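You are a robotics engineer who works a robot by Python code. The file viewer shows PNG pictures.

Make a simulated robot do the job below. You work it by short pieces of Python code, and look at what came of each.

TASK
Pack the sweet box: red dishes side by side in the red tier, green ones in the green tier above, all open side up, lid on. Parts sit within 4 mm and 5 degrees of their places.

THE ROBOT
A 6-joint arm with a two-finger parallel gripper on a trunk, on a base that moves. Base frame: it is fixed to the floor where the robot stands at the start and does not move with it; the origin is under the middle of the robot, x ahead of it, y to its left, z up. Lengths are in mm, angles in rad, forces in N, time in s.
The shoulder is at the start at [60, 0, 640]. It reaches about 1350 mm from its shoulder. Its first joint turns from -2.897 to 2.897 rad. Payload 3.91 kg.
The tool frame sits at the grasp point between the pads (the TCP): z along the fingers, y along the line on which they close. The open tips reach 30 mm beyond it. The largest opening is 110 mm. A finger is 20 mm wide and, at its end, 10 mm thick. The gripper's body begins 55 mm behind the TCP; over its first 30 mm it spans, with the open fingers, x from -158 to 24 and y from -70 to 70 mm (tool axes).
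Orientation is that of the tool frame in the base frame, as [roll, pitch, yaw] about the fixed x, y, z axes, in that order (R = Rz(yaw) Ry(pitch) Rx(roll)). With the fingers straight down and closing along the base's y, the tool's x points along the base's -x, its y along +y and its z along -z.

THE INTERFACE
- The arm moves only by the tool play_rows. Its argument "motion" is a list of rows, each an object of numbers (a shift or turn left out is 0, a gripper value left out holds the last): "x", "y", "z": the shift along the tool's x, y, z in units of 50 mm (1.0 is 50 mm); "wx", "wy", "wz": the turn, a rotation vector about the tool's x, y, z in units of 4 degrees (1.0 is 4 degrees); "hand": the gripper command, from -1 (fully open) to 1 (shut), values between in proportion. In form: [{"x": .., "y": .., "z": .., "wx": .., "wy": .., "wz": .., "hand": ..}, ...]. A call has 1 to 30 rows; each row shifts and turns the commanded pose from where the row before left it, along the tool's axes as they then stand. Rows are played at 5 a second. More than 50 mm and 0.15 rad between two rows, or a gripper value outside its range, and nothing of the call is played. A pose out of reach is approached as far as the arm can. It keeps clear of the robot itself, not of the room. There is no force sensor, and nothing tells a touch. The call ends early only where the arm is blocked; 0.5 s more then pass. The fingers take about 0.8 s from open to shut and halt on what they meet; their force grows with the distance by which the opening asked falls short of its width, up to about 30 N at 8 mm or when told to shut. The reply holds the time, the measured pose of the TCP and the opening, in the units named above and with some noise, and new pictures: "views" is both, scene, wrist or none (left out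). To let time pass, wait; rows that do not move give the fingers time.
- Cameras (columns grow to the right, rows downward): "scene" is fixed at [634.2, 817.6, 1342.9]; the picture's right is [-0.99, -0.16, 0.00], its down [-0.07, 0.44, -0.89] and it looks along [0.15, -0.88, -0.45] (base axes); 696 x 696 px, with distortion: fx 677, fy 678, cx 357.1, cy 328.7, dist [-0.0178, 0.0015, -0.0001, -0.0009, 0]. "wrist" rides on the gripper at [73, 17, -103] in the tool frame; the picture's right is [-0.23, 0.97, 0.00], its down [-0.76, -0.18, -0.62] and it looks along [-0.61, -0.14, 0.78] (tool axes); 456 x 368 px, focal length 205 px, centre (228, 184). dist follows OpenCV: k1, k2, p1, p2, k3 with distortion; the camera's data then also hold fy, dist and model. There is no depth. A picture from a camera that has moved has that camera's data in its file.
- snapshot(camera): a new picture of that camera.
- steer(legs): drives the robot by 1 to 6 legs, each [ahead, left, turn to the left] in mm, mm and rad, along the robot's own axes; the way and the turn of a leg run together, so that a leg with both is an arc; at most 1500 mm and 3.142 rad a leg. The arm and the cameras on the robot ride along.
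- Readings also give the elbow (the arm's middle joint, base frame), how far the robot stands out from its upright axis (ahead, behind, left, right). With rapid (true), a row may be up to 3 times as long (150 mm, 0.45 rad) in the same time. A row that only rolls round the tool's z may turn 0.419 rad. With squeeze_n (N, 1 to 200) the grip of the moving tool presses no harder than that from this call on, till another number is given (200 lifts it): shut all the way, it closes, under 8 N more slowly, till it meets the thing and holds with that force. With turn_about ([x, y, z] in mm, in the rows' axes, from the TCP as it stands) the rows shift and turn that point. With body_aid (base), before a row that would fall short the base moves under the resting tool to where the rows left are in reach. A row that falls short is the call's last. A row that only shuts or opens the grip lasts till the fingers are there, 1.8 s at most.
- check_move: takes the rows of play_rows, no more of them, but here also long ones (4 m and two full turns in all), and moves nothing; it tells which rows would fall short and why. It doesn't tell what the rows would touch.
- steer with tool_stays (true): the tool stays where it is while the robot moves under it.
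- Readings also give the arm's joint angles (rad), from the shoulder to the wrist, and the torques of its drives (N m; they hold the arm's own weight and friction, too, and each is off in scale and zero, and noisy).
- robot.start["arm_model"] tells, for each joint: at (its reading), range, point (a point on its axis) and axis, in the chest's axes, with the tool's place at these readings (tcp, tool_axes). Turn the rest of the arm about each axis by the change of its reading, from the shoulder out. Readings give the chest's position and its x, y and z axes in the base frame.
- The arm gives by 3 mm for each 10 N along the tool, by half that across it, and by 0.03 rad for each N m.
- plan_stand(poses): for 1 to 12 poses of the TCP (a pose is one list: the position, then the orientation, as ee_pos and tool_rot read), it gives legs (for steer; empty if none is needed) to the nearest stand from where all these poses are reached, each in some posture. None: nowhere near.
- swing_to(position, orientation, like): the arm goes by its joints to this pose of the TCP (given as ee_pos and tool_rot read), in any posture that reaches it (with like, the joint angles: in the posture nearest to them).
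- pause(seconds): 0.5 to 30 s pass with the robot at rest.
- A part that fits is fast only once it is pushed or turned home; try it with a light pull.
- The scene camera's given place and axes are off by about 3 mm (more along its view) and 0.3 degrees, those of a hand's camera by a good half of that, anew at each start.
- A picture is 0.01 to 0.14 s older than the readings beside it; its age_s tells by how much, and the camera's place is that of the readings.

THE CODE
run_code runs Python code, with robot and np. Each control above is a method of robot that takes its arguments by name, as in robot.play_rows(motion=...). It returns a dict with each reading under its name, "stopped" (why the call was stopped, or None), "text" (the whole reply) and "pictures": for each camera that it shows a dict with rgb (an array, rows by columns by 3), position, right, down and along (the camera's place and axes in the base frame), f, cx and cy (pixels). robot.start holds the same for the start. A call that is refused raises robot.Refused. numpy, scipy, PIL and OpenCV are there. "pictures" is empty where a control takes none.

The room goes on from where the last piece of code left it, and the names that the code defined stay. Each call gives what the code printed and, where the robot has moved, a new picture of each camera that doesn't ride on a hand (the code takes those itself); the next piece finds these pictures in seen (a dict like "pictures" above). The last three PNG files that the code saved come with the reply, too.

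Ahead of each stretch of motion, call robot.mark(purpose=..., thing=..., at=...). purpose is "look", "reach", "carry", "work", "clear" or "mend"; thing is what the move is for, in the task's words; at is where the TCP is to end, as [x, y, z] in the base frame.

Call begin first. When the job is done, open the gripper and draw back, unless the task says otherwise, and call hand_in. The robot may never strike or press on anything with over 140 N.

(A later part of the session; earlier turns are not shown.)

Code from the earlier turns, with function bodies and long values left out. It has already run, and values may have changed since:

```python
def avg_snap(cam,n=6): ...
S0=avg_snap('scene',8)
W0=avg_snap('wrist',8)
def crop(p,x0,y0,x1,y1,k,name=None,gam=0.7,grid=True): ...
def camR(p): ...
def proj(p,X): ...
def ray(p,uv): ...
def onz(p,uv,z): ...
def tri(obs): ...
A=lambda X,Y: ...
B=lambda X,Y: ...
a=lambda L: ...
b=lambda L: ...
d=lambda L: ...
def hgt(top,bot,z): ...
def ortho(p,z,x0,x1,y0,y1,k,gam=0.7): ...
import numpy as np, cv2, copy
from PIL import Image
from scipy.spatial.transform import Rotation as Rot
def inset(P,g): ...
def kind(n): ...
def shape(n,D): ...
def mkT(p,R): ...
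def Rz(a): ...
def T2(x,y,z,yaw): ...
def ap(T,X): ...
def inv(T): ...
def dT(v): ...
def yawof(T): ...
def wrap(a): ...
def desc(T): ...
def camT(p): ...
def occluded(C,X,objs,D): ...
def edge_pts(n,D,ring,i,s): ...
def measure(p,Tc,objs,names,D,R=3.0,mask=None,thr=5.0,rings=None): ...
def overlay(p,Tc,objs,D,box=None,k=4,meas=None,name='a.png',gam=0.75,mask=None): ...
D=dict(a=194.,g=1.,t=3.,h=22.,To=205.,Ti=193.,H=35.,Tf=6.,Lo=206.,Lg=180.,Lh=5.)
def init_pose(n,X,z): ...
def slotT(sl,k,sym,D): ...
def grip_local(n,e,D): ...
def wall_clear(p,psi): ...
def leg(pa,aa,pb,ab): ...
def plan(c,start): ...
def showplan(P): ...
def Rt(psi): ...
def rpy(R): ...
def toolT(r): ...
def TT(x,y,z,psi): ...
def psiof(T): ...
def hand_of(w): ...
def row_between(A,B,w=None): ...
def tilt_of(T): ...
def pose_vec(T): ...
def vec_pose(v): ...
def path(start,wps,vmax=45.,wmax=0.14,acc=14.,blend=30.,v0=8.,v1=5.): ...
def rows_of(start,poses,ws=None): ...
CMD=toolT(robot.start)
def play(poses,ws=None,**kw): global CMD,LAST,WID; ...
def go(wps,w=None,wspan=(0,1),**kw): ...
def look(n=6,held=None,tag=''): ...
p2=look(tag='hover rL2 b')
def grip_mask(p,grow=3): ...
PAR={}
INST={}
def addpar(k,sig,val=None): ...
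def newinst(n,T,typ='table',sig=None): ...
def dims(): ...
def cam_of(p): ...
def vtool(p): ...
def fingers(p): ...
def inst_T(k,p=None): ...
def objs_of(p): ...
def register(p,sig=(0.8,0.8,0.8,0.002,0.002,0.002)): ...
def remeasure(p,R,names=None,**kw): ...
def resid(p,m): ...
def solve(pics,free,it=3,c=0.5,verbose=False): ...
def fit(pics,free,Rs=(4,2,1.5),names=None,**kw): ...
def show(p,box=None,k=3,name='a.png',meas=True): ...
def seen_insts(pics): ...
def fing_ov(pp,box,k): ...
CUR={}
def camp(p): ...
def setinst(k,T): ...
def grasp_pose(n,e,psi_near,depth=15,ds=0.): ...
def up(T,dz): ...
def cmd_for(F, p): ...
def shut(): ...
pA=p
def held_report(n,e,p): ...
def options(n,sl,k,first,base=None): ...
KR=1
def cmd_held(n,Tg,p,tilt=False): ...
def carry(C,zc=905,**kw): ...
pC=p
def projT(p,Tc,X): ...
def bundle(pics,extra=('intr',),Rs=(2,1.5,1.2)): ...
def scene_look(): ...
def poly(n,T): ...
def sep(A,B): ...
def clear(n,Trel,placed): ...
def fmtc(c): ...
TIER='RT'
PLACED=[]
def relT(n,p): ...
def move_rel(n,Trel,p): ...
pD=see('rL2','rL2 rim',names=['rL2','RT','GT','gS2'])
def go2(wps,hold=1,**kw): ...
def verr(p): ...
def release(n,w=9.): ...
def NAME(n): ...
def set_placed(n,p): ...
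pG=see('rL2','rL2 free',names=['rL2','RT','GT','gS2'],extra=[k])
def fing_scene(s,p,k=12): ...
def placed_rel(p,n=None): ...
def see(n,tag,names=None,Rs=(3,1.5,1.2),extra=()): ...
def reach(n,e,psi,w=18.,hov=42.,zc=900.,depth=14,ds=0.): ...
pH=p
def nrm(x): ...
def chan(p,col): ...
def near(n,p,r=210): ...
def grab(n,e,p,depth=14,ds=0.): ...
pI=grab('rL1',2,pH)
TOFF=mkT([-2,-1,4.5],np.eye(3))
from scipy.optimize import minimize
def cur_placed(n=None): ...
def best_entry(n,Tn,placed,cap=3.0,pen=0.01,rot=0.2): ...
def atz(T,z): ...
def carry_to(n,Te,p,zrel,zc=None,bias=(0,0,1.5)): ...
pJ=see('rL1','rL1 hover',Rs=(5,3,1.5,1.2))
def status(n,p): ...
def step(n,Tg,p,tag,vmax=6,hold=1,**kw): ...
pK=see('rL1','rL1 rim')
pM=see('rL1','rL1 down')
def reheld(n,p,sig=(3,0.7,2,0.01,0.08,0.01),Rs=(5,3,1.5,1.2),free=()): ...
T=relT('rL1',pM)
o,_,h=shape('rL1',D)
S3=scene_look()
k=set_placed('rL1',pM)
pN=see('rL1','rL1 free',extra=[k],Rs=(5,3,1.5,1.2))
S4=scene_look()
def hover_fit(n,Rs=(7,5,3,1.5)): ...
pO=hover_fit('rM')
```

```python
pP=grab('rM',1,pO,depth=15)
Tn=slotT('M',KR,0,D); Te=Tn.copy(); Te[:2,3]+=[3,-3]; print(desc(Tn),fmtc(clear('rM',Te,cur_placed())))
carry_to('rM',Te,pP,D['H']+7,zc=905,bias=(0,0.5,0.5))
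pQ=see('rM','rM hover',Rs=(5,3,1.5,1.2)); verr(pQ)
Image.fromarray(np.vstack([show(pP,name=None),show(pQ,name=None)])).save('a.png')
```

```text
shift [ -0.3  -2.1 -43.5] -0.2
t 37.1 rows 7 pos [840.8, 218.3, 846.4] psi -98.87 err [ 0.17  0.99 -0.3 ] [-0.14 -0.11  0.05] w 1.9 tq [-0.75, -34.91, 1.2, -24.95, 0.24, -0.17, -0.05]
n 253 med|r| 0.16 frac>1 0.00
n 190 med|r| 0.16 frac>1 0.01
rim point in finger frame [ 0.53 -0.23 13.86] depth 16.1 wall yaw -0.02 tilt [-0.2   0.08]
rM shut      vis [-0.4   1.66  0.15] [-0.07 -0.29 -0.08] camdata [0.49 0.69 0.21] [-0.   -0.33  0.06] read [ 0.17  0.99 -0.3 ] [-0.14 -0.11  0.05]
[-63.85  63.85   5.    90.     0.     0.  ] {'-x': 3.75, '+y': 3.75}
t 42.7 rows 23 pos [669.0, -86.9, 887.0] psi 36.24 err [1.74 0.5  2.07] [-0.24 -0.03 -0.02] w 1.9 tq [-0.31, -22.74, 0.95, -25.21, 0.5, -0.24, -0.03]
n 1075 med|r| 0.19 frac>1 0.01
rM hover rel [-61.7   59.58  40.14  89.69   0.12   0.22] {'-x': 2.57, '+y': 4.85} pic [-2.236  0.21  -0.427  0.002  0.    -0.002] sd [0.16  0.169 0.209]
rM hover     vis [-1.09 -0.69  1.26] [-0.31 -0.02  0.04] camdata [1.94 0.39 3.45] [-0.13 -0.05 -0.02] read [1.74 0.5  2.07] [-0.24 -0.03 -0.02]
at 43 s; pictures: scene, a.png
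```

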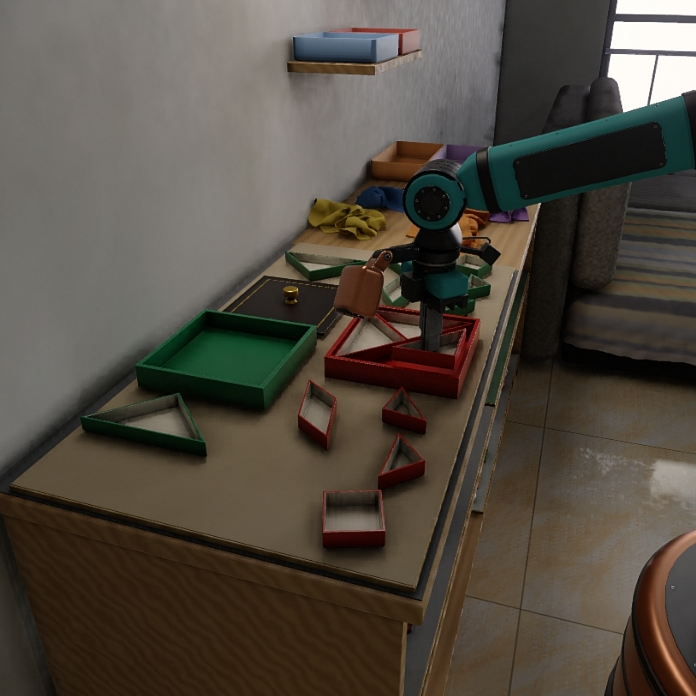

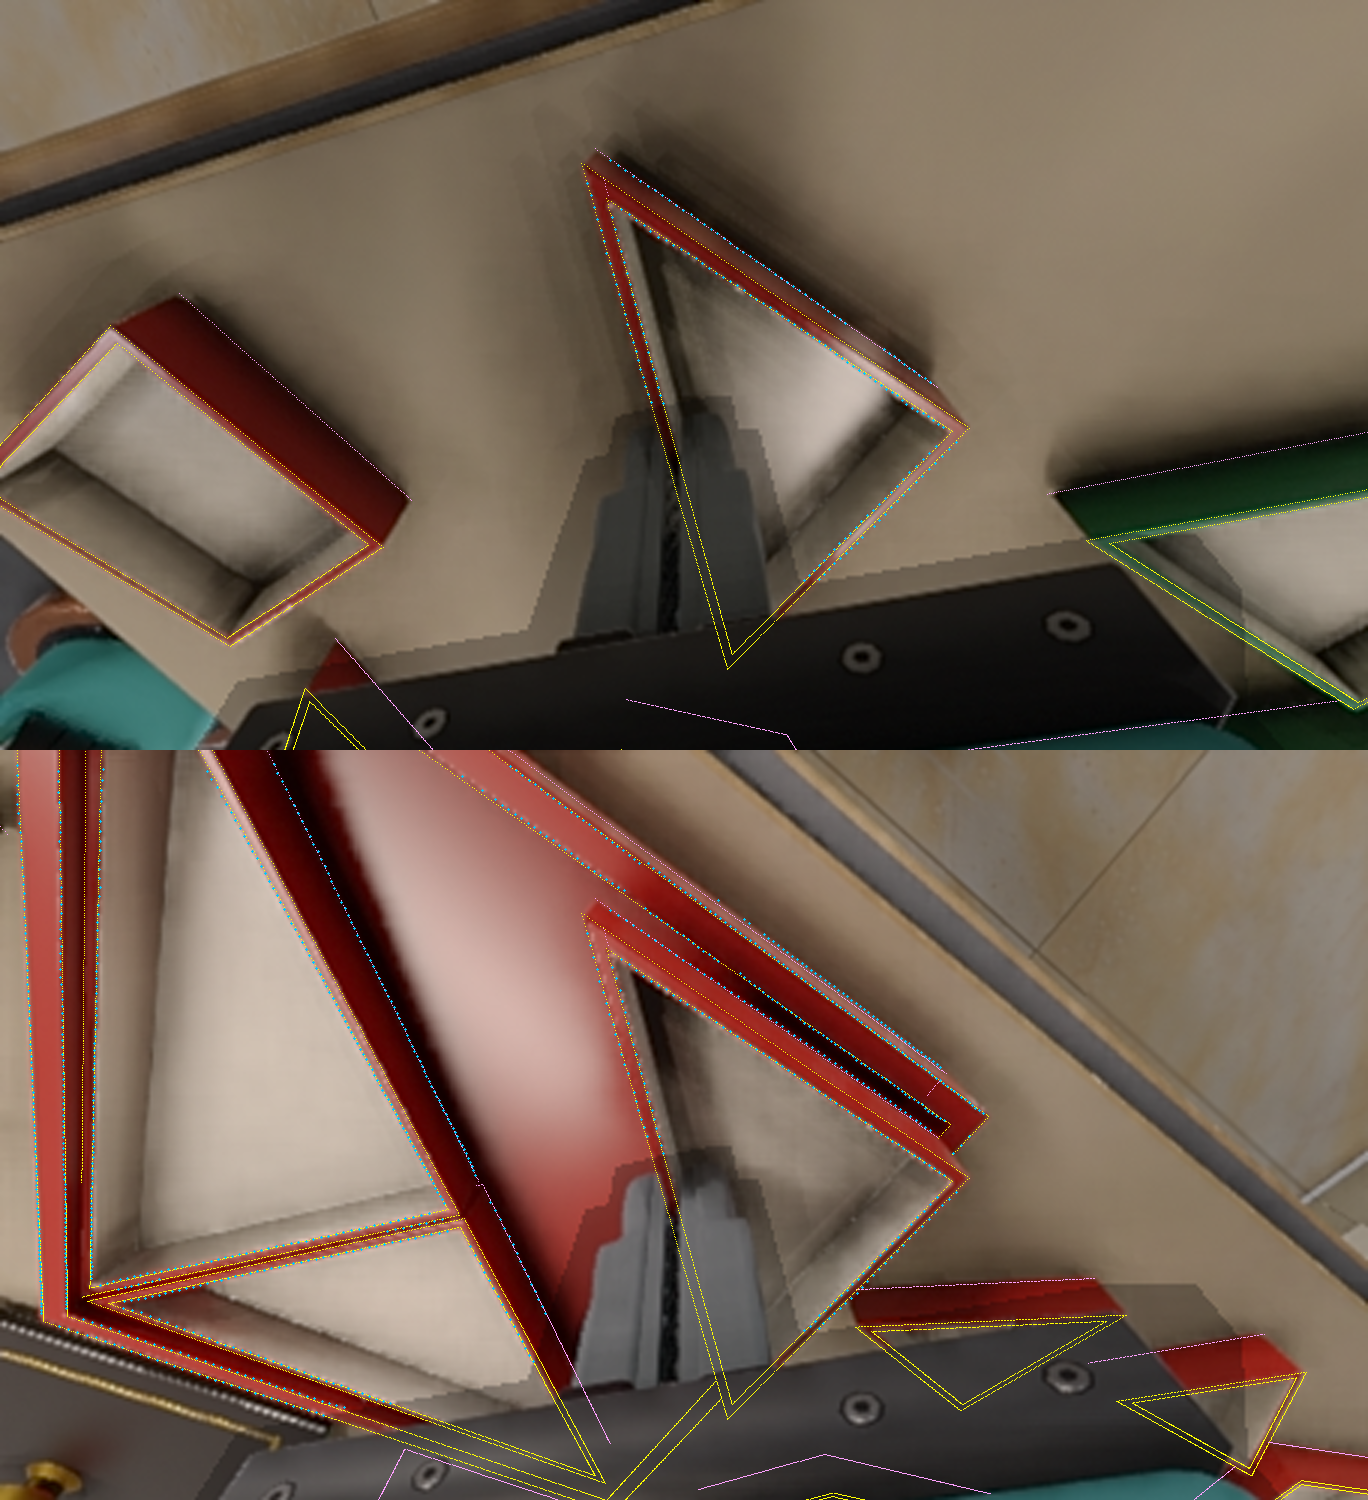

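```python
pQ['skip']=[n for n in CUR if n not in('rL1','rL2','RT','rM')]
import time; t0=time.time()
pics=[S0,W0,p2,pA,pC,pD,pG,pH,pI,pJ,pK,pN,pO,pP,pQ]
sd=bundle(pics,extra=('intr','floorRT'),Rs=(1.5,1.2)); D.update(dims()); print(time.time()-t0)
status('rM',pQ); held_report('rM',1,pQ); held_report('rL1',2,pJ); held_report('rL2',2,pC)
for q in (pC,pD,pG,pJ,pK,pN,pQ): verr(q)
```

```text
n 12024 med|r| 0.18 frac>1 0.01
scene [ 2.333  1.339 -0.125 -0.     0.003 -0.004] [1.566 1.557 1.706 0.001 0.001 0.001]
mount [ 0.321 -0.99  -4.335  0.001 -0.001  0.001] [0.546 0.941 1.092 0.001 0.001 0.001]
zt [810.989] [1.425]
dim [191.283   0.859   2.443  20.827 204.638 191.624  32.277 206.   ] [0.805 0.135 0.052 0.309 0.389 0.375 0.423 3.   ]
bias [0.126 0.167 0.494 0.45 ] [0.041 0.045 0.073 0.107]
intr [-0.    -0.     0.142  0.244] [0.    0.    0.224 0.294]
floorRT [0.711] [0.292]
start [ 0.418 -0.217  0.479  0.001 -0.001  0.   ]
hover rL2 b [-0.485  0.72  -0.578  0.     0.     0.   ]
at rL2 open [-0.222  0.308  0.424 -0.001  0.    -0.001]
rL2 hover [-0.396 -1.028  0.153 -0.     0.003  0.   ]
rL2 rim [-0.078 -0.2    0.268 -0.001  0.001  0.001]
rL2 free [ 0.067  0.901 -0.324 -0.     0.001 -0.002]
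hover rL1 [ 1.01  -0.236 -0.882  0.    -0.    -0.   ]
rL1 shut [ 0.514  0.643 -0.417  0.001 -0.     0.   ]
rL1 hover [ 0.737 -0.557 -1.116  0.001  0.    -0.002]
rL1 rim [0.011 0.028 1.438 0.    0.001 0.   ]
rL1 free [-0.156 -1.205 -0.838 -0.001 -0.001  0.002]
hover rM [ 0.427  0.295 -0.327  0.     0.     0.   ]
rM shut [-0.189 -0.191  1.245  0.    -0.001  0.   ]
rM hover [-1.575  0.224 -0.265  0.001  0.001 -0.002]
151.86414432525635
   rL2 [62.03 -0.32  5.71 89.99] {'+x': 2.75, '+y': 2.57, '-y': 1.92, 'rL1': 1.46}
   rL1 [ -1.21 -64.47   5.71  -0.21] {'+x': 3.56, '-x': 0.93, '-y': -0.02, 'rL2': 1.46}
rM [-62.01  59.74  40.67  89.83   0.26   0.29] {'-x': 2.6, '+y': 4.96}
rim point in finger frame [ 0.55 -0.14 13.85] depth 16.1 wall yaw -0.10 tilt [-0.35  0.05]
rim point in finger frame [ 0.56 -0.36 17.48] depth 12.5 wall yaw 0.08 tilt [-0.1  -0.01]
rim point in finger frame [ 3.01 -0.06 12.53] depth 17.5 wall yaw -0.25 tilt [-0.19 -0.01]
rL2 hover    vis [-3.29  0.7   3.31] [ 0.08 -0.17  0.19] camdata [-2.06  0.61  4.93] [ 0.16 -0.2   0.02] read [-1.22  0.26  4.62] [ 0.03 -0.28  0.19]
rL2 rim      vis [-1.47  0.81  1.04] [-0.22 -0.27  0.15] camdata [-0.55 -0.1   2.54] [-0.18 -0.27  0.07] read [-0.71  0.82  3.07] [-0.27 -0.37  0.12]
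rL2 free     vis [-0.51  0.79  2.42] [-0.16 -0.02  0.09] camdata [ 0.26 -1.24  4.51] [ 0.04 -0.05  0.02] read [ 0.61 -0.12  4.48] [-0.18  0.02 -0.03]
rL1 hover    vis [-0.03  1.95 -0.01] [-0.28  0.04  0.3 ] camdata [-1.88  1.67  2.88] [-0.08 -0.04  0.31] read [-0.36  2.52  1.91] [-0.17 -0.02  0.27]
rL1 rim      vis [ 1.18  1.18 -0.06] [-0.02  0.21 -0.13] camdata [0.05 0.29 0.26] [ 0.06  0.19 -0.15] read [1.28 1.74 1.86] [ 0.09  0.16 -0.16]
rL1 free     vis [-0.03  0.09  0.79] [-0.12  0.06 -0.02] camdata [-1.    0.46  3.4 ] [-0.12  0.08  0.09] read [0.08 1.21 2.75] [-0.19  0.2   0.08]
rM hover     vis [-0.77 -0.22  1.41] [-0.33 -0.01  0.04] camdata [1.94 0.39 3.45] [-0.13 -0.05 -0.02] read [1.74 0.5  2.07] [-0.24 -0.03 -0.02]
at 43 s; pictures: none, as the robot has not moved
```

```python
def pack(n,Tn,placed,gap=0.3,dirv=None,lim=3.0):
    # slide from Tn along the wanted direction until all gaps are about 'gap'
    x0=Tn[:2,3].copy(); yaw=yawof(Tn)
    f=lambda v:-(v-x0)@dirv+0.02*((v-x0)**2).sum()+30*sum(max(0,gap-c)**2 for c in clear(n,T2(v[0],v[1],0,yaw),placed).values())
    r=minimize(f,x0,method='Nelder-Mead',options=dict(xatol=.01,fatol=1e-5,initial_simplex=x0+np.array([[0,0],[1,0],[0,1.]]))); return T2(*r.x,Tn[2,3],yaw)
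FLOOR=lambda:D['Tf']+PAR['floor'+TIER][0]
def lower(n,Te,Tf,p,tag,zslide=2.5,vmax=10):
    T=relT(n,p); zf=FLOOR()
    ws=[atz(Te,T[2,3]-3.0),atz(Te,zf+zslide+1),atz(Tf,zf+zslide-1),atz(Tf,zf-0.2)]
    ps=path(CMD,[move_rel(n,w,p) for w in ws[:2]],blend=2,vmax=vmax,acc=4,v0=3,v1=3)+[move_rel(n,w,p) for w in ws[2:]]
    play(ps+[ps[-1]]); q=see(n,tag); verr(q); return q
Tn=slotT('M',KR,0,D); Tf=pack('rM',Tn,{},0.3,np.array([-1,1.])); Te=Tf.copy(); Te[:2,3]+=[3.2,-3.6]; print(desc(Tf))
pR=lower('rM',Te,Tf,pQ,'rM down'); show(pR);
```

```text
[-64.51  64.51   5.    90.     0.     0.  ]
t 44.6 rows 9 pos [667.4, -82.2, 852.8] psi 36.82 err [1.85 0.07 3.03] [ 0.16  0.13 -0.12] w 1.9 tq [-0.23, -19.51, 0.91, -21.17, 0.47, 0.14, -0.13]
n 859 med|r| 0.26 frac>1 0.07
rM down rel [-64.13  63.88   5.98  90.23   0.07   0.02] {'-x': 0.53, '+y': 0.66} pic [-1.634 -0.447 -1.264  0.001  0.001 -0.003] sd [0.161 0.126 0.14 ]
rM down      vis [-0.56 -0.99  1.86] [-0.1   0.24 -0.18] camdata [2.19 0.29 4.9 ] [ 0.17  0.21 -0.24] read [1.85 0.07 3.03] [ 0.16  0.13 -0.12]
at 45 s; pictures: scene, a.png
```

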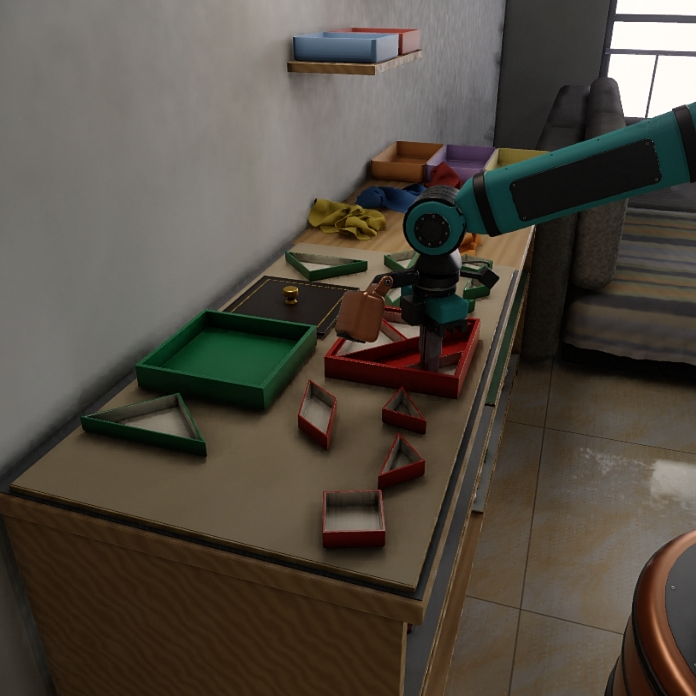

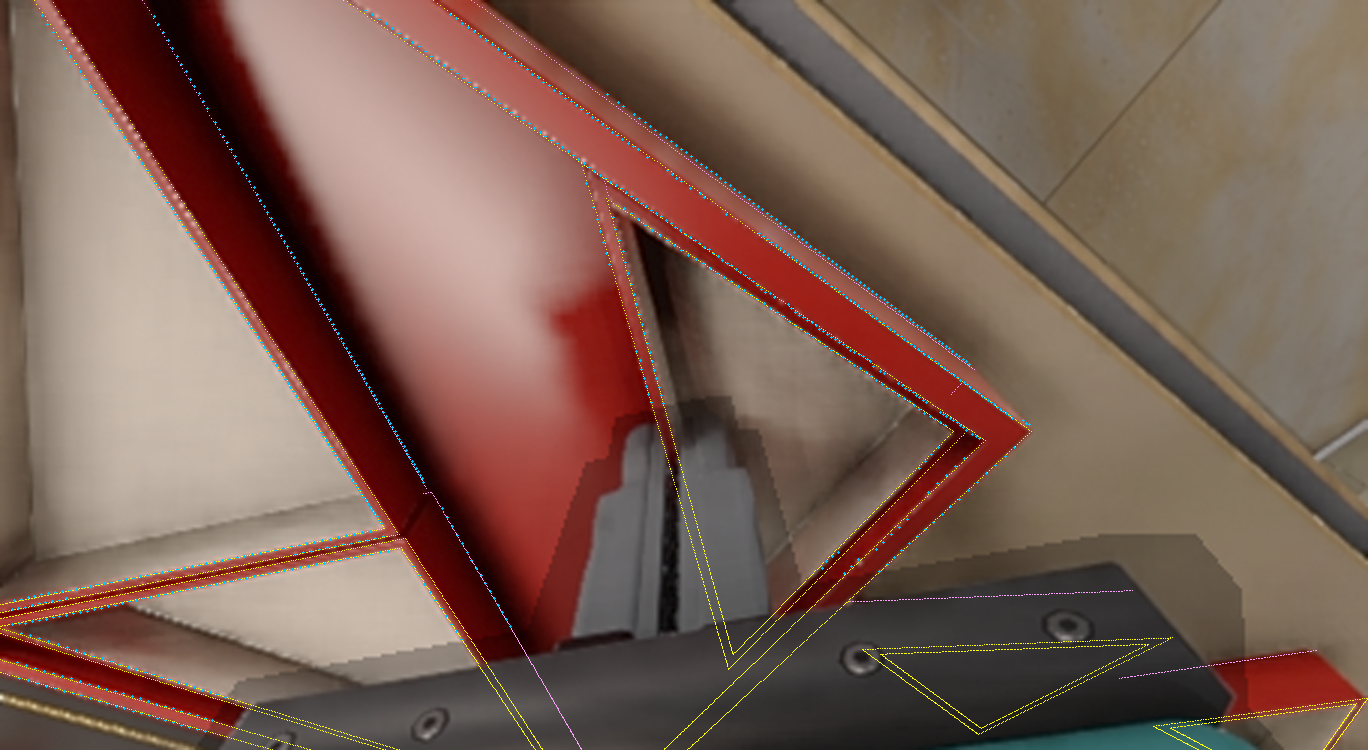

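```python
def letgo(n,p,w=9.):
    release(n,w); k=set_placed(n,p)
    q=see(n,n+' free',extra=[k],Rs=(4,2,1.2)); return q
pS=letgo('rM',pR)
reach('rS1',0,-18,w=16)
pT=hover_fit('rS1'); verr(pT)
Image.fromarray(np.vstack([show(pS,name=None),show(pT,name=None)])).save('a.png')
```

```text
t 45.2 rows 1 pos [666.8, -80.7, 850.0] psi 36.82 err [1.25 1.57 0.23] [ 0.16  0.13 -0.12] w 9.5 tq [-0.76, -21.92, 0.79, -24.24, 0.38, -0.01, -0.04]
n 854 med|r| 0.25 frac>1 0.01
rM free rel [-62.04  62.2    5.71  90.09   0.    -0.  ] {'-x': 2.7, '+y': 2.49} pic [-0.187 -0.71  -0.101 -0.    -0.    -0.002] sd [0.141 0.118 0.122]
t 48.3 rows 12 pos [700.0, 57.5, 891.8] psi -18.60 err [ 0.24 -0.56  1.98] [-0.02  0.14  0.13] w 15.8 tq [-0.51, -23.7, 1.14, -25.62, 0.27, -0.15, -0.06]
n 429 med|r| 0.15 frac>1 0.01
n 424 med|r| 0.14 frac>1 0.00
rS1 moved by [0.13 0.04 0.   0.21] pic [ 0.001 -0.007  0.23   0.001  0.    -0.   ]
hover rS1    vis [-1.38 -0.51  0.74] [-0.22  0.28  0.09] camdata [-0.05 -0.96  2.27] [-0.13  0.21  0.05] read [ 0.24 -0.56  1.98] [-0.02  0.14  0.13]
at 48 s; pictures: scene, a.png
```

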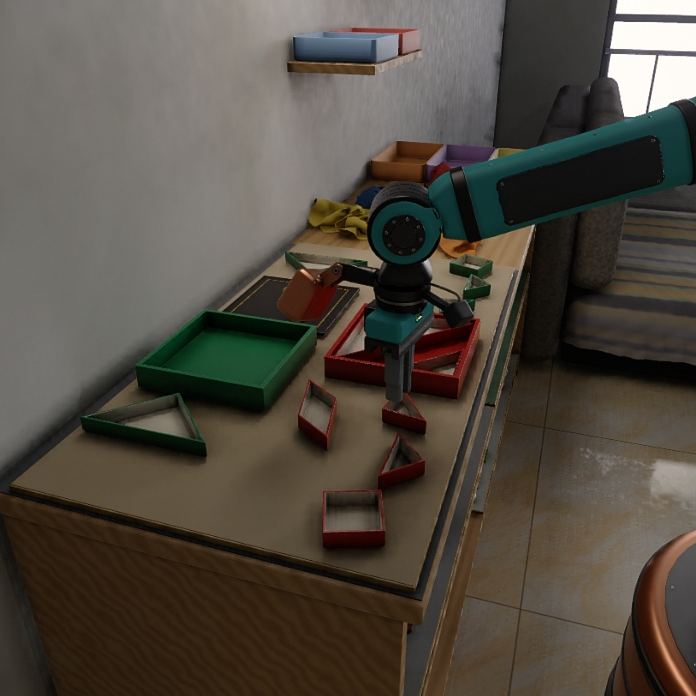

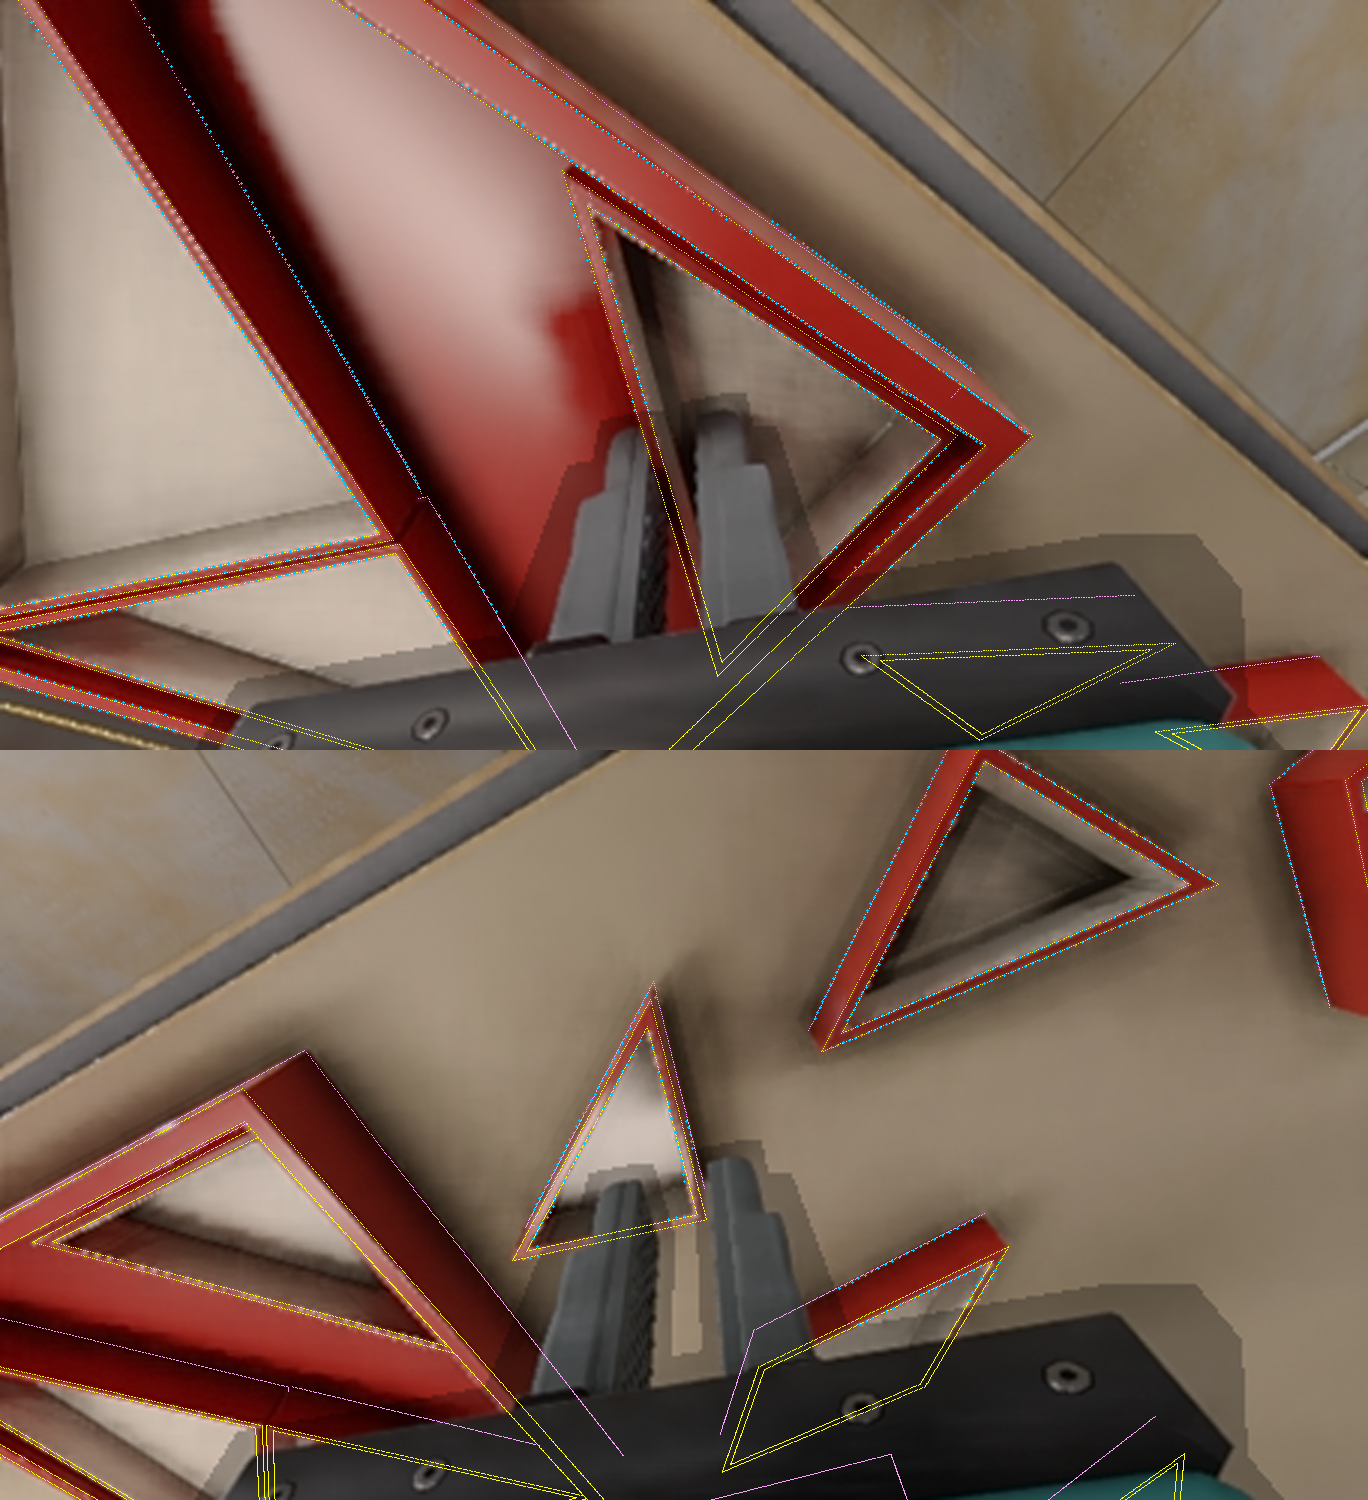

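```python
pU=grab('rS1',0,pT,depth=14)
pl=cur_placed(); dv=np.array([-1,1])/2**.5; bv=np.array([1,1])/2**.5
def dspan(n,T): A=poly(n,T)@dv; return A.min().round(2),A.max().round(2)
for m,T in pl.items(): print(m,desc(T)[:4],dspan(m,T),(poly(m,T)@bv).round(1))
Tn=slotT('Sa',KR,0,D); print(desc(Tn),dspan('rS1',Tn),(poly('rS1',Tn)@bv).round(1), dspan('rM',pack('rM',slotT('M',KR,0,D),{},0.0,np.array([-1,1.]))))
show(pU);
```

```text
shift [  1.4   0.6 -42.7] 0.4
t 50.2 rows 7 pos [702.3, 59.2, 846.9] psi -18.08 err [ 1.1   0.57 -0.18] [0.07 0.1  0.21] w 1.7 tq [-0.29, -24.09, 1.0, -24.75, 0.24, -0.17, -0.02]
n 438 med|r| 0.25 frac>1 0.02
n 97 med|r| 0.17 frac>1 0.03
rim point in finger frame [ 0.97  0.03 15.17] depth 14.8 wall yaw -0.05 tilt [0.14 0.26]
rS1 shut     vis [-0.36 -1.2  -1.03] [-0.2   0.34  0.08] camdata [0.78 0.06 1.54] [0.15 0.26 0.17] read [ 1.1   0.57 -0.18] [0.07 0.1  0.21]
rL2 [62.03 -0.32  5.71 89.99] (np.float64(-132.18), np.float64(0.15)) [ -0.6 131.7  -0.6]
rL1 [ -1.21 -64.47   5.71  -0.21] (np.float64(-132.99), np.float64(-0.19)) [-134.4   -2.5   -2.1]
rM [-62.04  62.2    5.71  90.09] (np.float64(66.07), np.float64(131.73)) [  0.  -65.4  65.7]
[-79.7  -47.82   5.   180.     0.     0.  ] (np.float64(0.86), np.float64(65.56)) [ -68.5  -68.5 -133.2] (np.float64(69.97), np.float64(135.52))
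at 50 s; pictures: scene, a.png
```

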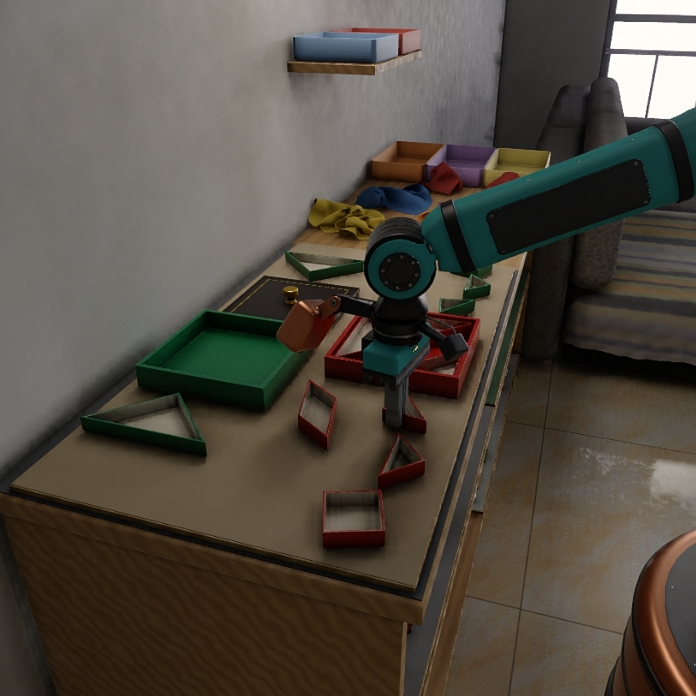

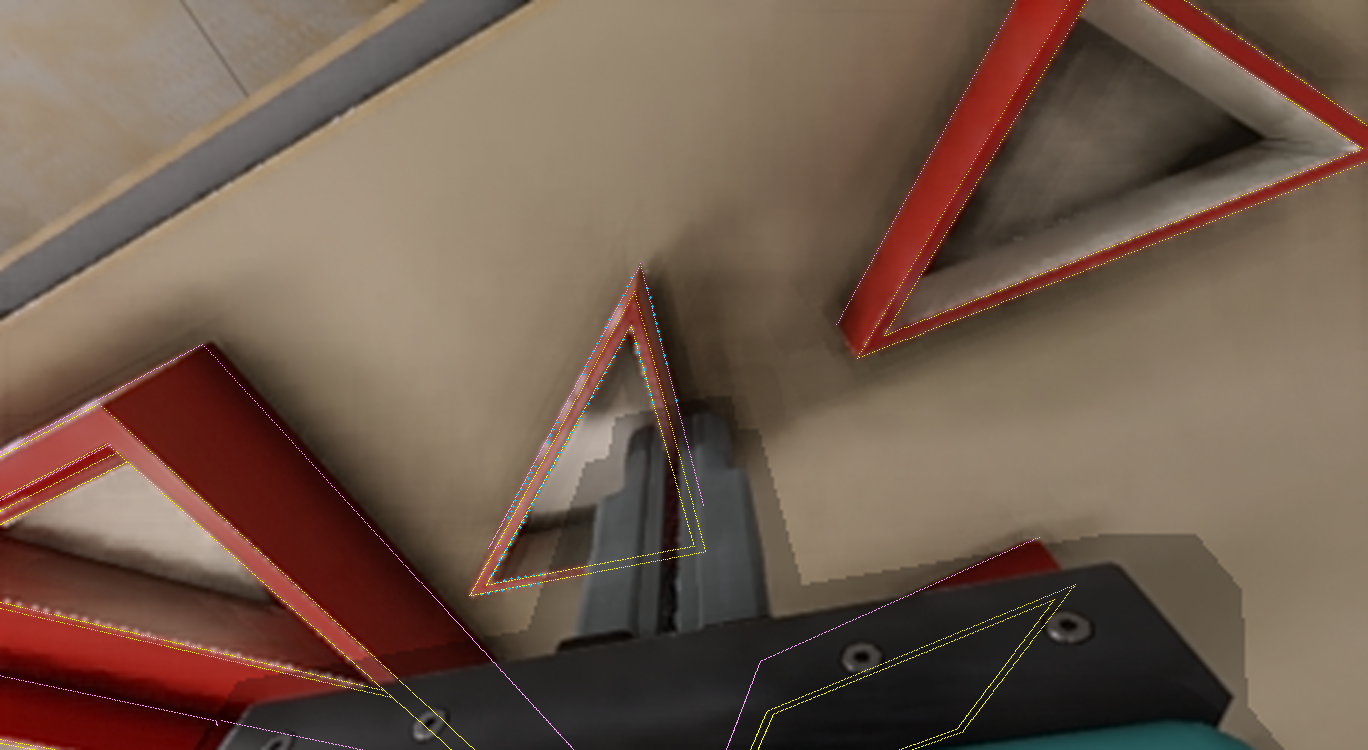

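```python
def byvertex(n,i,d,b,yawdeg,z=5.):
    o=shape(n,D)[0][i]; a=np.radians(yawdeg); t=d*dv+b*bv-Rz(a)[:2,:2]@o; return T2(t[0],t[1],z,a)
Te=byvertex('rS1',0,2.6,-32,160); print(desc(Te),fmtc(clear('rS1',Te,pl)))
carry_to('rS1',Te,pU,D['H']+1,zc=900,bias=(-0.5,0,0.8))
pV=see('rS1','rS1 hover',Rs=(5,3,1.5,1.2)); verr(pV)
fit([pV],[pV['key']]+[CUR[m] for m in PLACED+['rS1']],Rs=(2,1.2),names=['rS1','RT']+PLACED); status('rS1',pV); show(pV);
```

```text
[-53.28 -10.3    5.   160.     0.     0.  ] {'rL1': 3.16, 'rM': 2.76}
t 53.1 rows 13 pos [672.4, -135.8, 880.6] psi -73.72 err [-0.16  1.48  1.22] [-0.1   0.19  0.15] w 1.7 tq [-0.39, -23.04, 1.04, -25.03, 0.18, -0.24, -0.06]
n 923 med|r| 0.23 frac>1 0.00
rS1 hover rel [-54.81  -8.43  31.99 159.86   0.08   0.  ] {'rL1': 5.53, 'rM': 0.45} pic [ 0.034  0.486 -0.616  0.001 -0.003 -0.   ] sd [0.125 0.122 0.145]
rS1 hover    vis [-1.8   1.89 -0.42] [-0.14  0.22 -0.13] camdata [-1.43  0.06  1.96] [-0.04  0.11  0.04] read [-0.16  1.48  1.22] [-0.1   0.19  0.15]
n 924 med|r| 0.15 frac>1 0.00
   rL2 [62.59 -0.15  5.71 89.97] {'+x': 2.15, '+y': 2.42, '-y': 2.07, 'rL1': 1.15}
   rL1 [ -0.26 -64.51   5.71   0.2 ] {'+x': 2.4, '-x': 2.09, '-y': -0.04, 'rL2': 1.15}
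   rM [-62.11  61.96   5.71  90.32] {'-x': 2.51, '+y': 2.48}
rS1 [-54.49  -7.42  33.95 160.     0.4    0.28] {'rL1': 6.65, 'rM': -0.29}
at 53 s; pictures: scene, a.png
```

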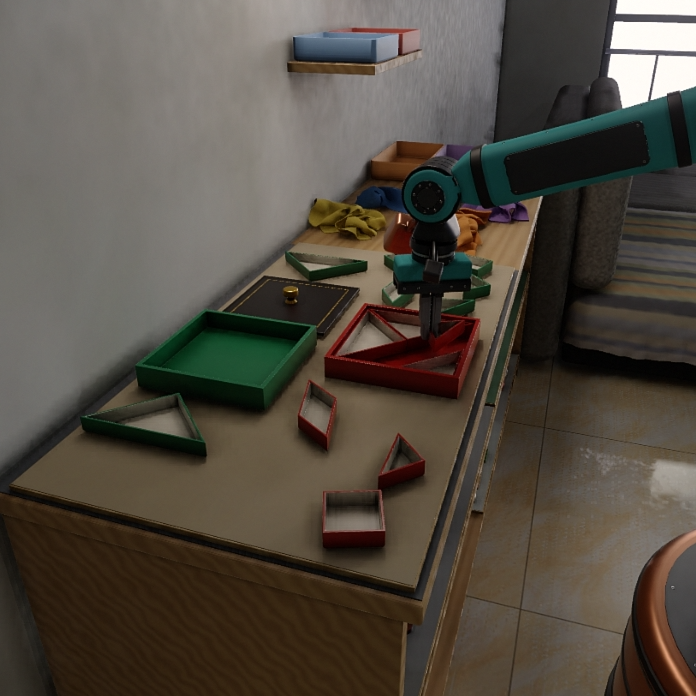

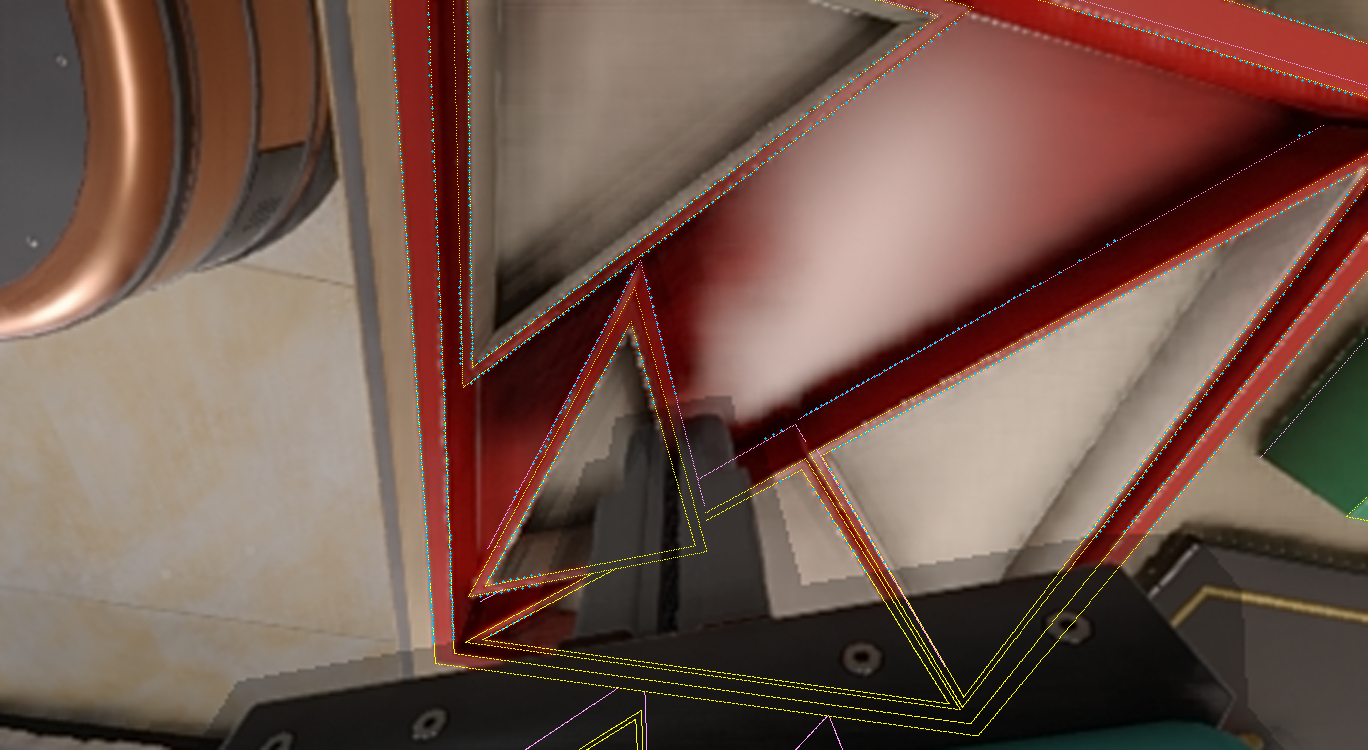

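```python
def inst_T(k,p=None):
    I=INST[k]; v=PAR[k]
    if I['typ']=='held':
        if 'F' in I: return vtool(p)@I['F']@dT(v)@I['T']
        return vtool(p)@I['T']@dT(v)
    T=mkT(I['T'][:3,3]+v[:3]+[0,0,PAR['zt'][0]],Rot.from_rotvec(v[3:]).as_matrix()@I['T'][:3,:3])
    if I.get('on'): T[2,3]+=PAR[I['on']][0]
    return T
def tie_held(n,e,q,Tw,sig=(4,0.25,0.4,0.004,0.006,0.003)):
    Tf=inv(fingers(q))@Tw; g,al=grip_local(n,e,D); h=shape(n,D)[2]; r=ap(Tf,[*g,h])[0]; d=Tf[:3,:3]@[np.cos(al),np.sin(al),0]
    R=np.diag([np.sign(d[0]),-np.sign(d[0]),-1.])@Rz(-al); T0=mkT(-R@[*g,h],R)
    k=newinst(n,T0,'held',sig=sig); INST[k]['F']=TOFF@mkT([r[0],0,r[2]],np.eye(3)); q['inst'][n]=k; return k
def grab(n,e,p,depth=14,ds=0.):
    G=grasp_pose(n,e,psiof(CMD),depth,ds); C=cmd_for(G,p); print('shift',(C[:3,3]-CMD[:3,3]).round(1),np.degrees(psiof(C)-psiof(CMD)).round(1))
    ps=path(CMD,[up(C,22),C],blend=10,vmax=25,acc=7,v0=6,v1=2)
    play(ps+[C,C],[None]*(len(ps)+1)+[0.])
    q=register(look(tag=n+' shut'),sig=(1.5,1.5,1.5,.003,.003,.003)); Tw=inst_T(CUR[n]); q['skip']=[m for m in CUR if m not in near(n,q)]
    oth=[m for m in near(n,q) if m!=n]
    try: fit([q],[q['key']],Rs=(3,1.5),names=oth)
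    except Exception as ex: print('no neighbours',ex)
    k=tie_held(n,e,q,Tw); fit([q],[k],Rs=(5,3,1.5,1.2),names=[n]); print(PAR[k]); held_report(n,e,q); verr(q); return q
k=tie_held('rS1',0,pU,inst_T(pT['inst']['rS1'])); pV['inst']['rS1']=k
fit([pU,pV],[k],Rs=(3,1.5,1.2),names=['rS1']); print(PAR[k]); held_report('rS1',0,pV)
def refit(ps,n=None,Rs=(1.5,1.2)):
    nm=[TIER]+PLACED+([n] if n and n not in PLACED else [])
    return fit(ps,[q['key'] for q in ps]+[CUR[m] for m in PLACED],Rs=Rs,names=nm)
pS['skip']=(); refit([pS,pV],'rS1'); status('rS1',pV); print(PAR[pV['key']])
for m in pV['ms']: print(m['n'],m['ring'],m['i'],len(m['s']),np.round(np.median(resid(pV,m)),2),end=' | ')
show(pV,(140,60,300,220),8);
```

```text
n 200 med|r| 0.24 frac>1 0.01
[ 0.334  0.217  0.056  0.001 -0.002 -0.001]
rim point in finger frame [ 1.47  0.22 14.3 ] depth 15.7 wall yaw -0.05 tilt [0.09 0.06]
n 1779 med|r| 0.21 frac>1 0.01
   rL2 [62.27 -0.04  5.71 89.75] {'+x': 2.11, '+y': 2.42, '-y': 2.07, 'rL1': 1.21}
   rL1 [ -0.86 -64.23   5.71  -0.01] {'+x': 3.11, '-x': 1.37, '-y': 0.54, 'rL2': 1.21}
   rM [-62.08  62.25   5.71  90.2 ] {'-x': 2.61, '+y': 2.33}
rS1 [-54.63  -7.66  33.04 159.8    0.03  -0.13] {'rL1': 5.96, 'rM': 0.1}
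[ 0.287  0.609 -0.418  0.002 -0.001 -0.001]
RT top 1 38 0.23 | RT in 1 42 -0.43 | RT top 2 15 0.02 | RT in 2 43 -0.13 | RT top 3 100 0.08 | RT in 3 95 0.14 | rL2 top 0 48 -0.28 | rL2 in 0 49 0.15 | rL2 bot 1 46 0.12 | rL2 in 1 79 0.05 | rL2 in 2 14 0.24 | rL1 in 1 12 0.13 | rL1 bot 2 3 -0.41 | rL1 in 2 10 -0.14 | rM top 0 16 -0.16 | rM in 0 51 0.09 | rM top 1 82 -0.09 | rM in 1 75 -0.09 | rM in 2 1 0.0 | rS1 bot 0 15 -0.06 | rS1 in 0 8 0.25 | rS1 bot 1 29 -0.29 | rS1 in 1 37 0.19 | rS1 top 2 9 -0.62 | rS1 in 2 7 -0.15 |
at 53 s; pictures: a.png
```

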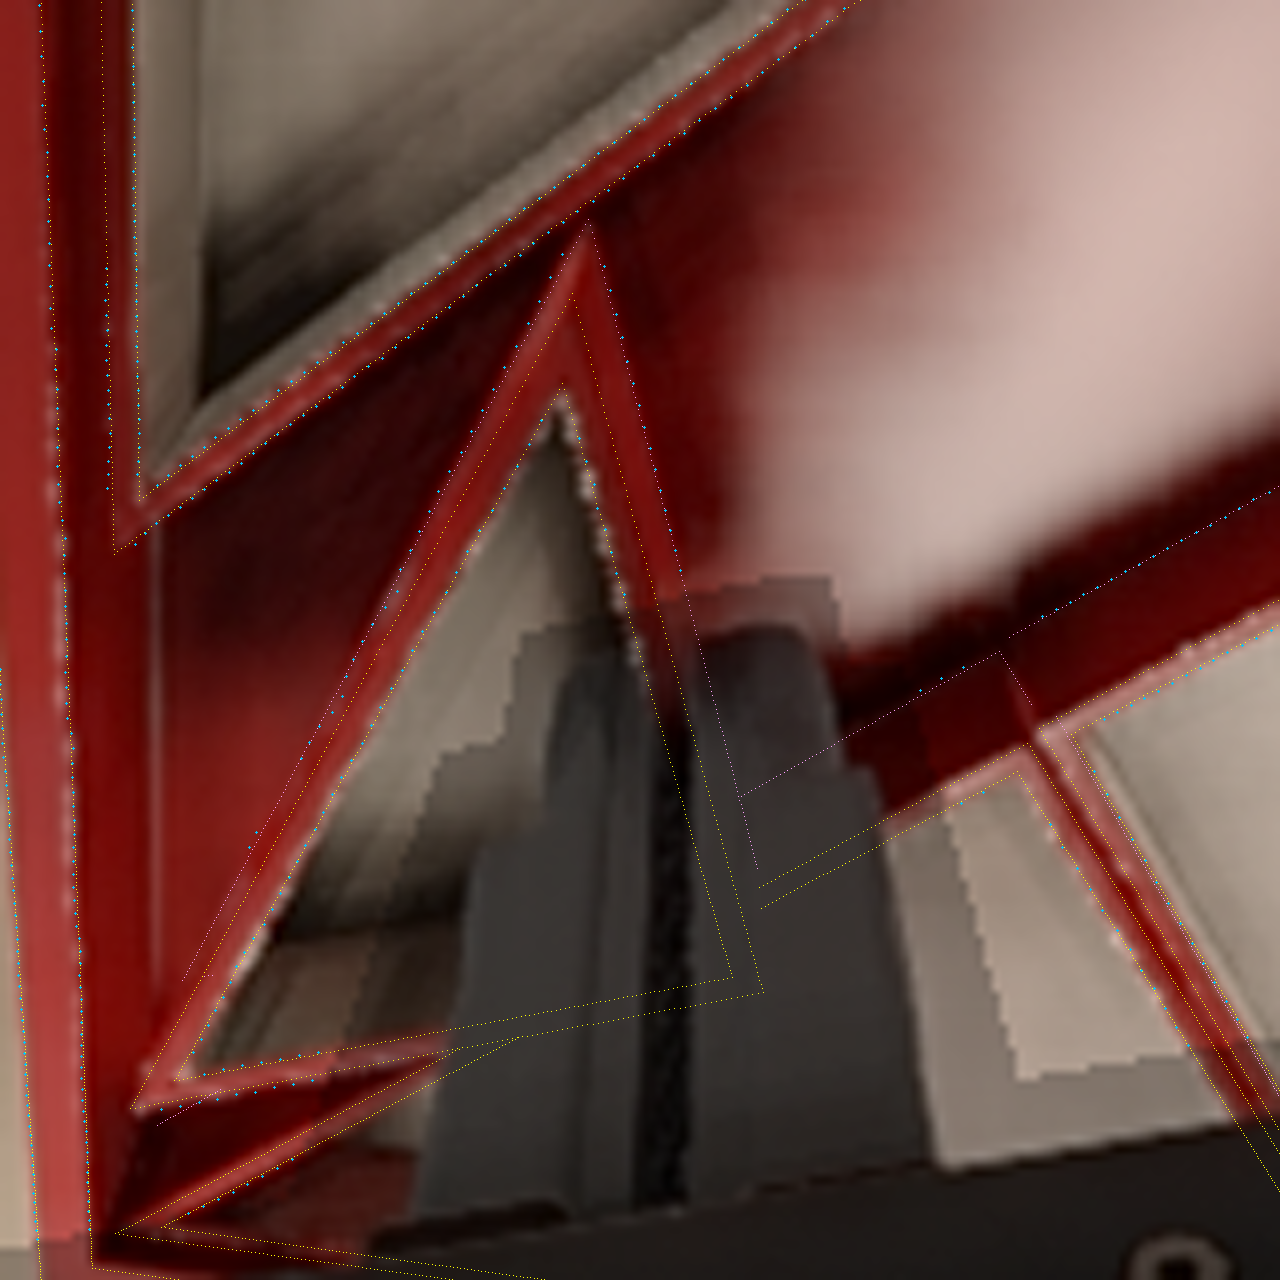

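```python
def flow(n,Ts,p,hold=1,**kw):
    a=dict(blend=3,vmax=10,acc=4,v0=3,v1=1.5); a.update(kw)
    ps=path(CMD,[move_rel(n,T,p) for T in Ts],**a); return play(ps+[ps[-1]]*hold)
Te=byvertex('rS1',0,2.4,-32,160); print(fmtc(clear('rS1',Te,cur_placed())))
Tp=byvertex('rS1',1,69.6,-20,174,8.0)
flow('rS1',[atz(Te,31),atz(Te,10),Tp],pV,wmax=0.09)
pW=see('rS1','rS1 push',extra=[],names=['rS1','RT','rL1','rL2']); 
k=newinst('rM',inst_T(CUR['RT'])@pack('rM',slotT('M',KR,0,D),{},0.5,np.array([-1,1.])),'free',sig=[3,3,0.02,1e-4,1e-4,0.05]); INST[k]['on']='floorRT'; pW['inst']['rM']=k
fit([pW],[k],Rs=(4,2,1.2),names=['rM']); status('rS1',pW); verr(pW); show(pW);
```

```text
{'rL1': 2.98, 'rM': 3.0}
t 55.1 rows 9 pos [673.6, -134.5, 854.6] psi -59.51 err [1.83 2.55 0.26] [-0.09  0.1  -0.05] w 1.7 tq [-0.26, -23.85, 0.76, -24.98, 0.29, -0.24, -0.04]
n 634 med|r| 0.14 frac>1 0.00
rS1 push rel [-51.6  -12.25   6.7  173.95   0.01  -0.09] {'rL1': 4.55, 'rM': -2.15} pic [-0.141  0.716 -0.933  0.003  0.    -0.002] sd [0.086 0.096 0.108]
n 279 med|r| 0.18 frac>1 0.01
   rL2 [62.27 -0.04  5.71 89.75] {'+x': 2.11, '+y': 2.42, '-y': 2.07, 'rL1': 1.21}
   rL1 [ -0.86 -64.23   5.71  -0.01] {'+x': 3.11, '-x': 1.37, '-y': 0.54, 'rL2': 1.21}
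   rM [-63.43  63.66   5.71  89.17] {'-x': 0.47, '+y': 0.68}
rS1 [-51.6  -12.25   6.7  173.95   0.01  -0.09] {'rL1': 4.55, 'rM': 0.15}
rS1 push     vis [-0.08  1.54 -1.51] [-0.26  0.2  -0.  ] camdata [ 0.78 -0.38  1.19] [-0.08 -0.03 -0.03] read [1.83 2.55 0.26] [-0.09  0.1  -0.05]
at 55 s; pictures: scene, a.png
```

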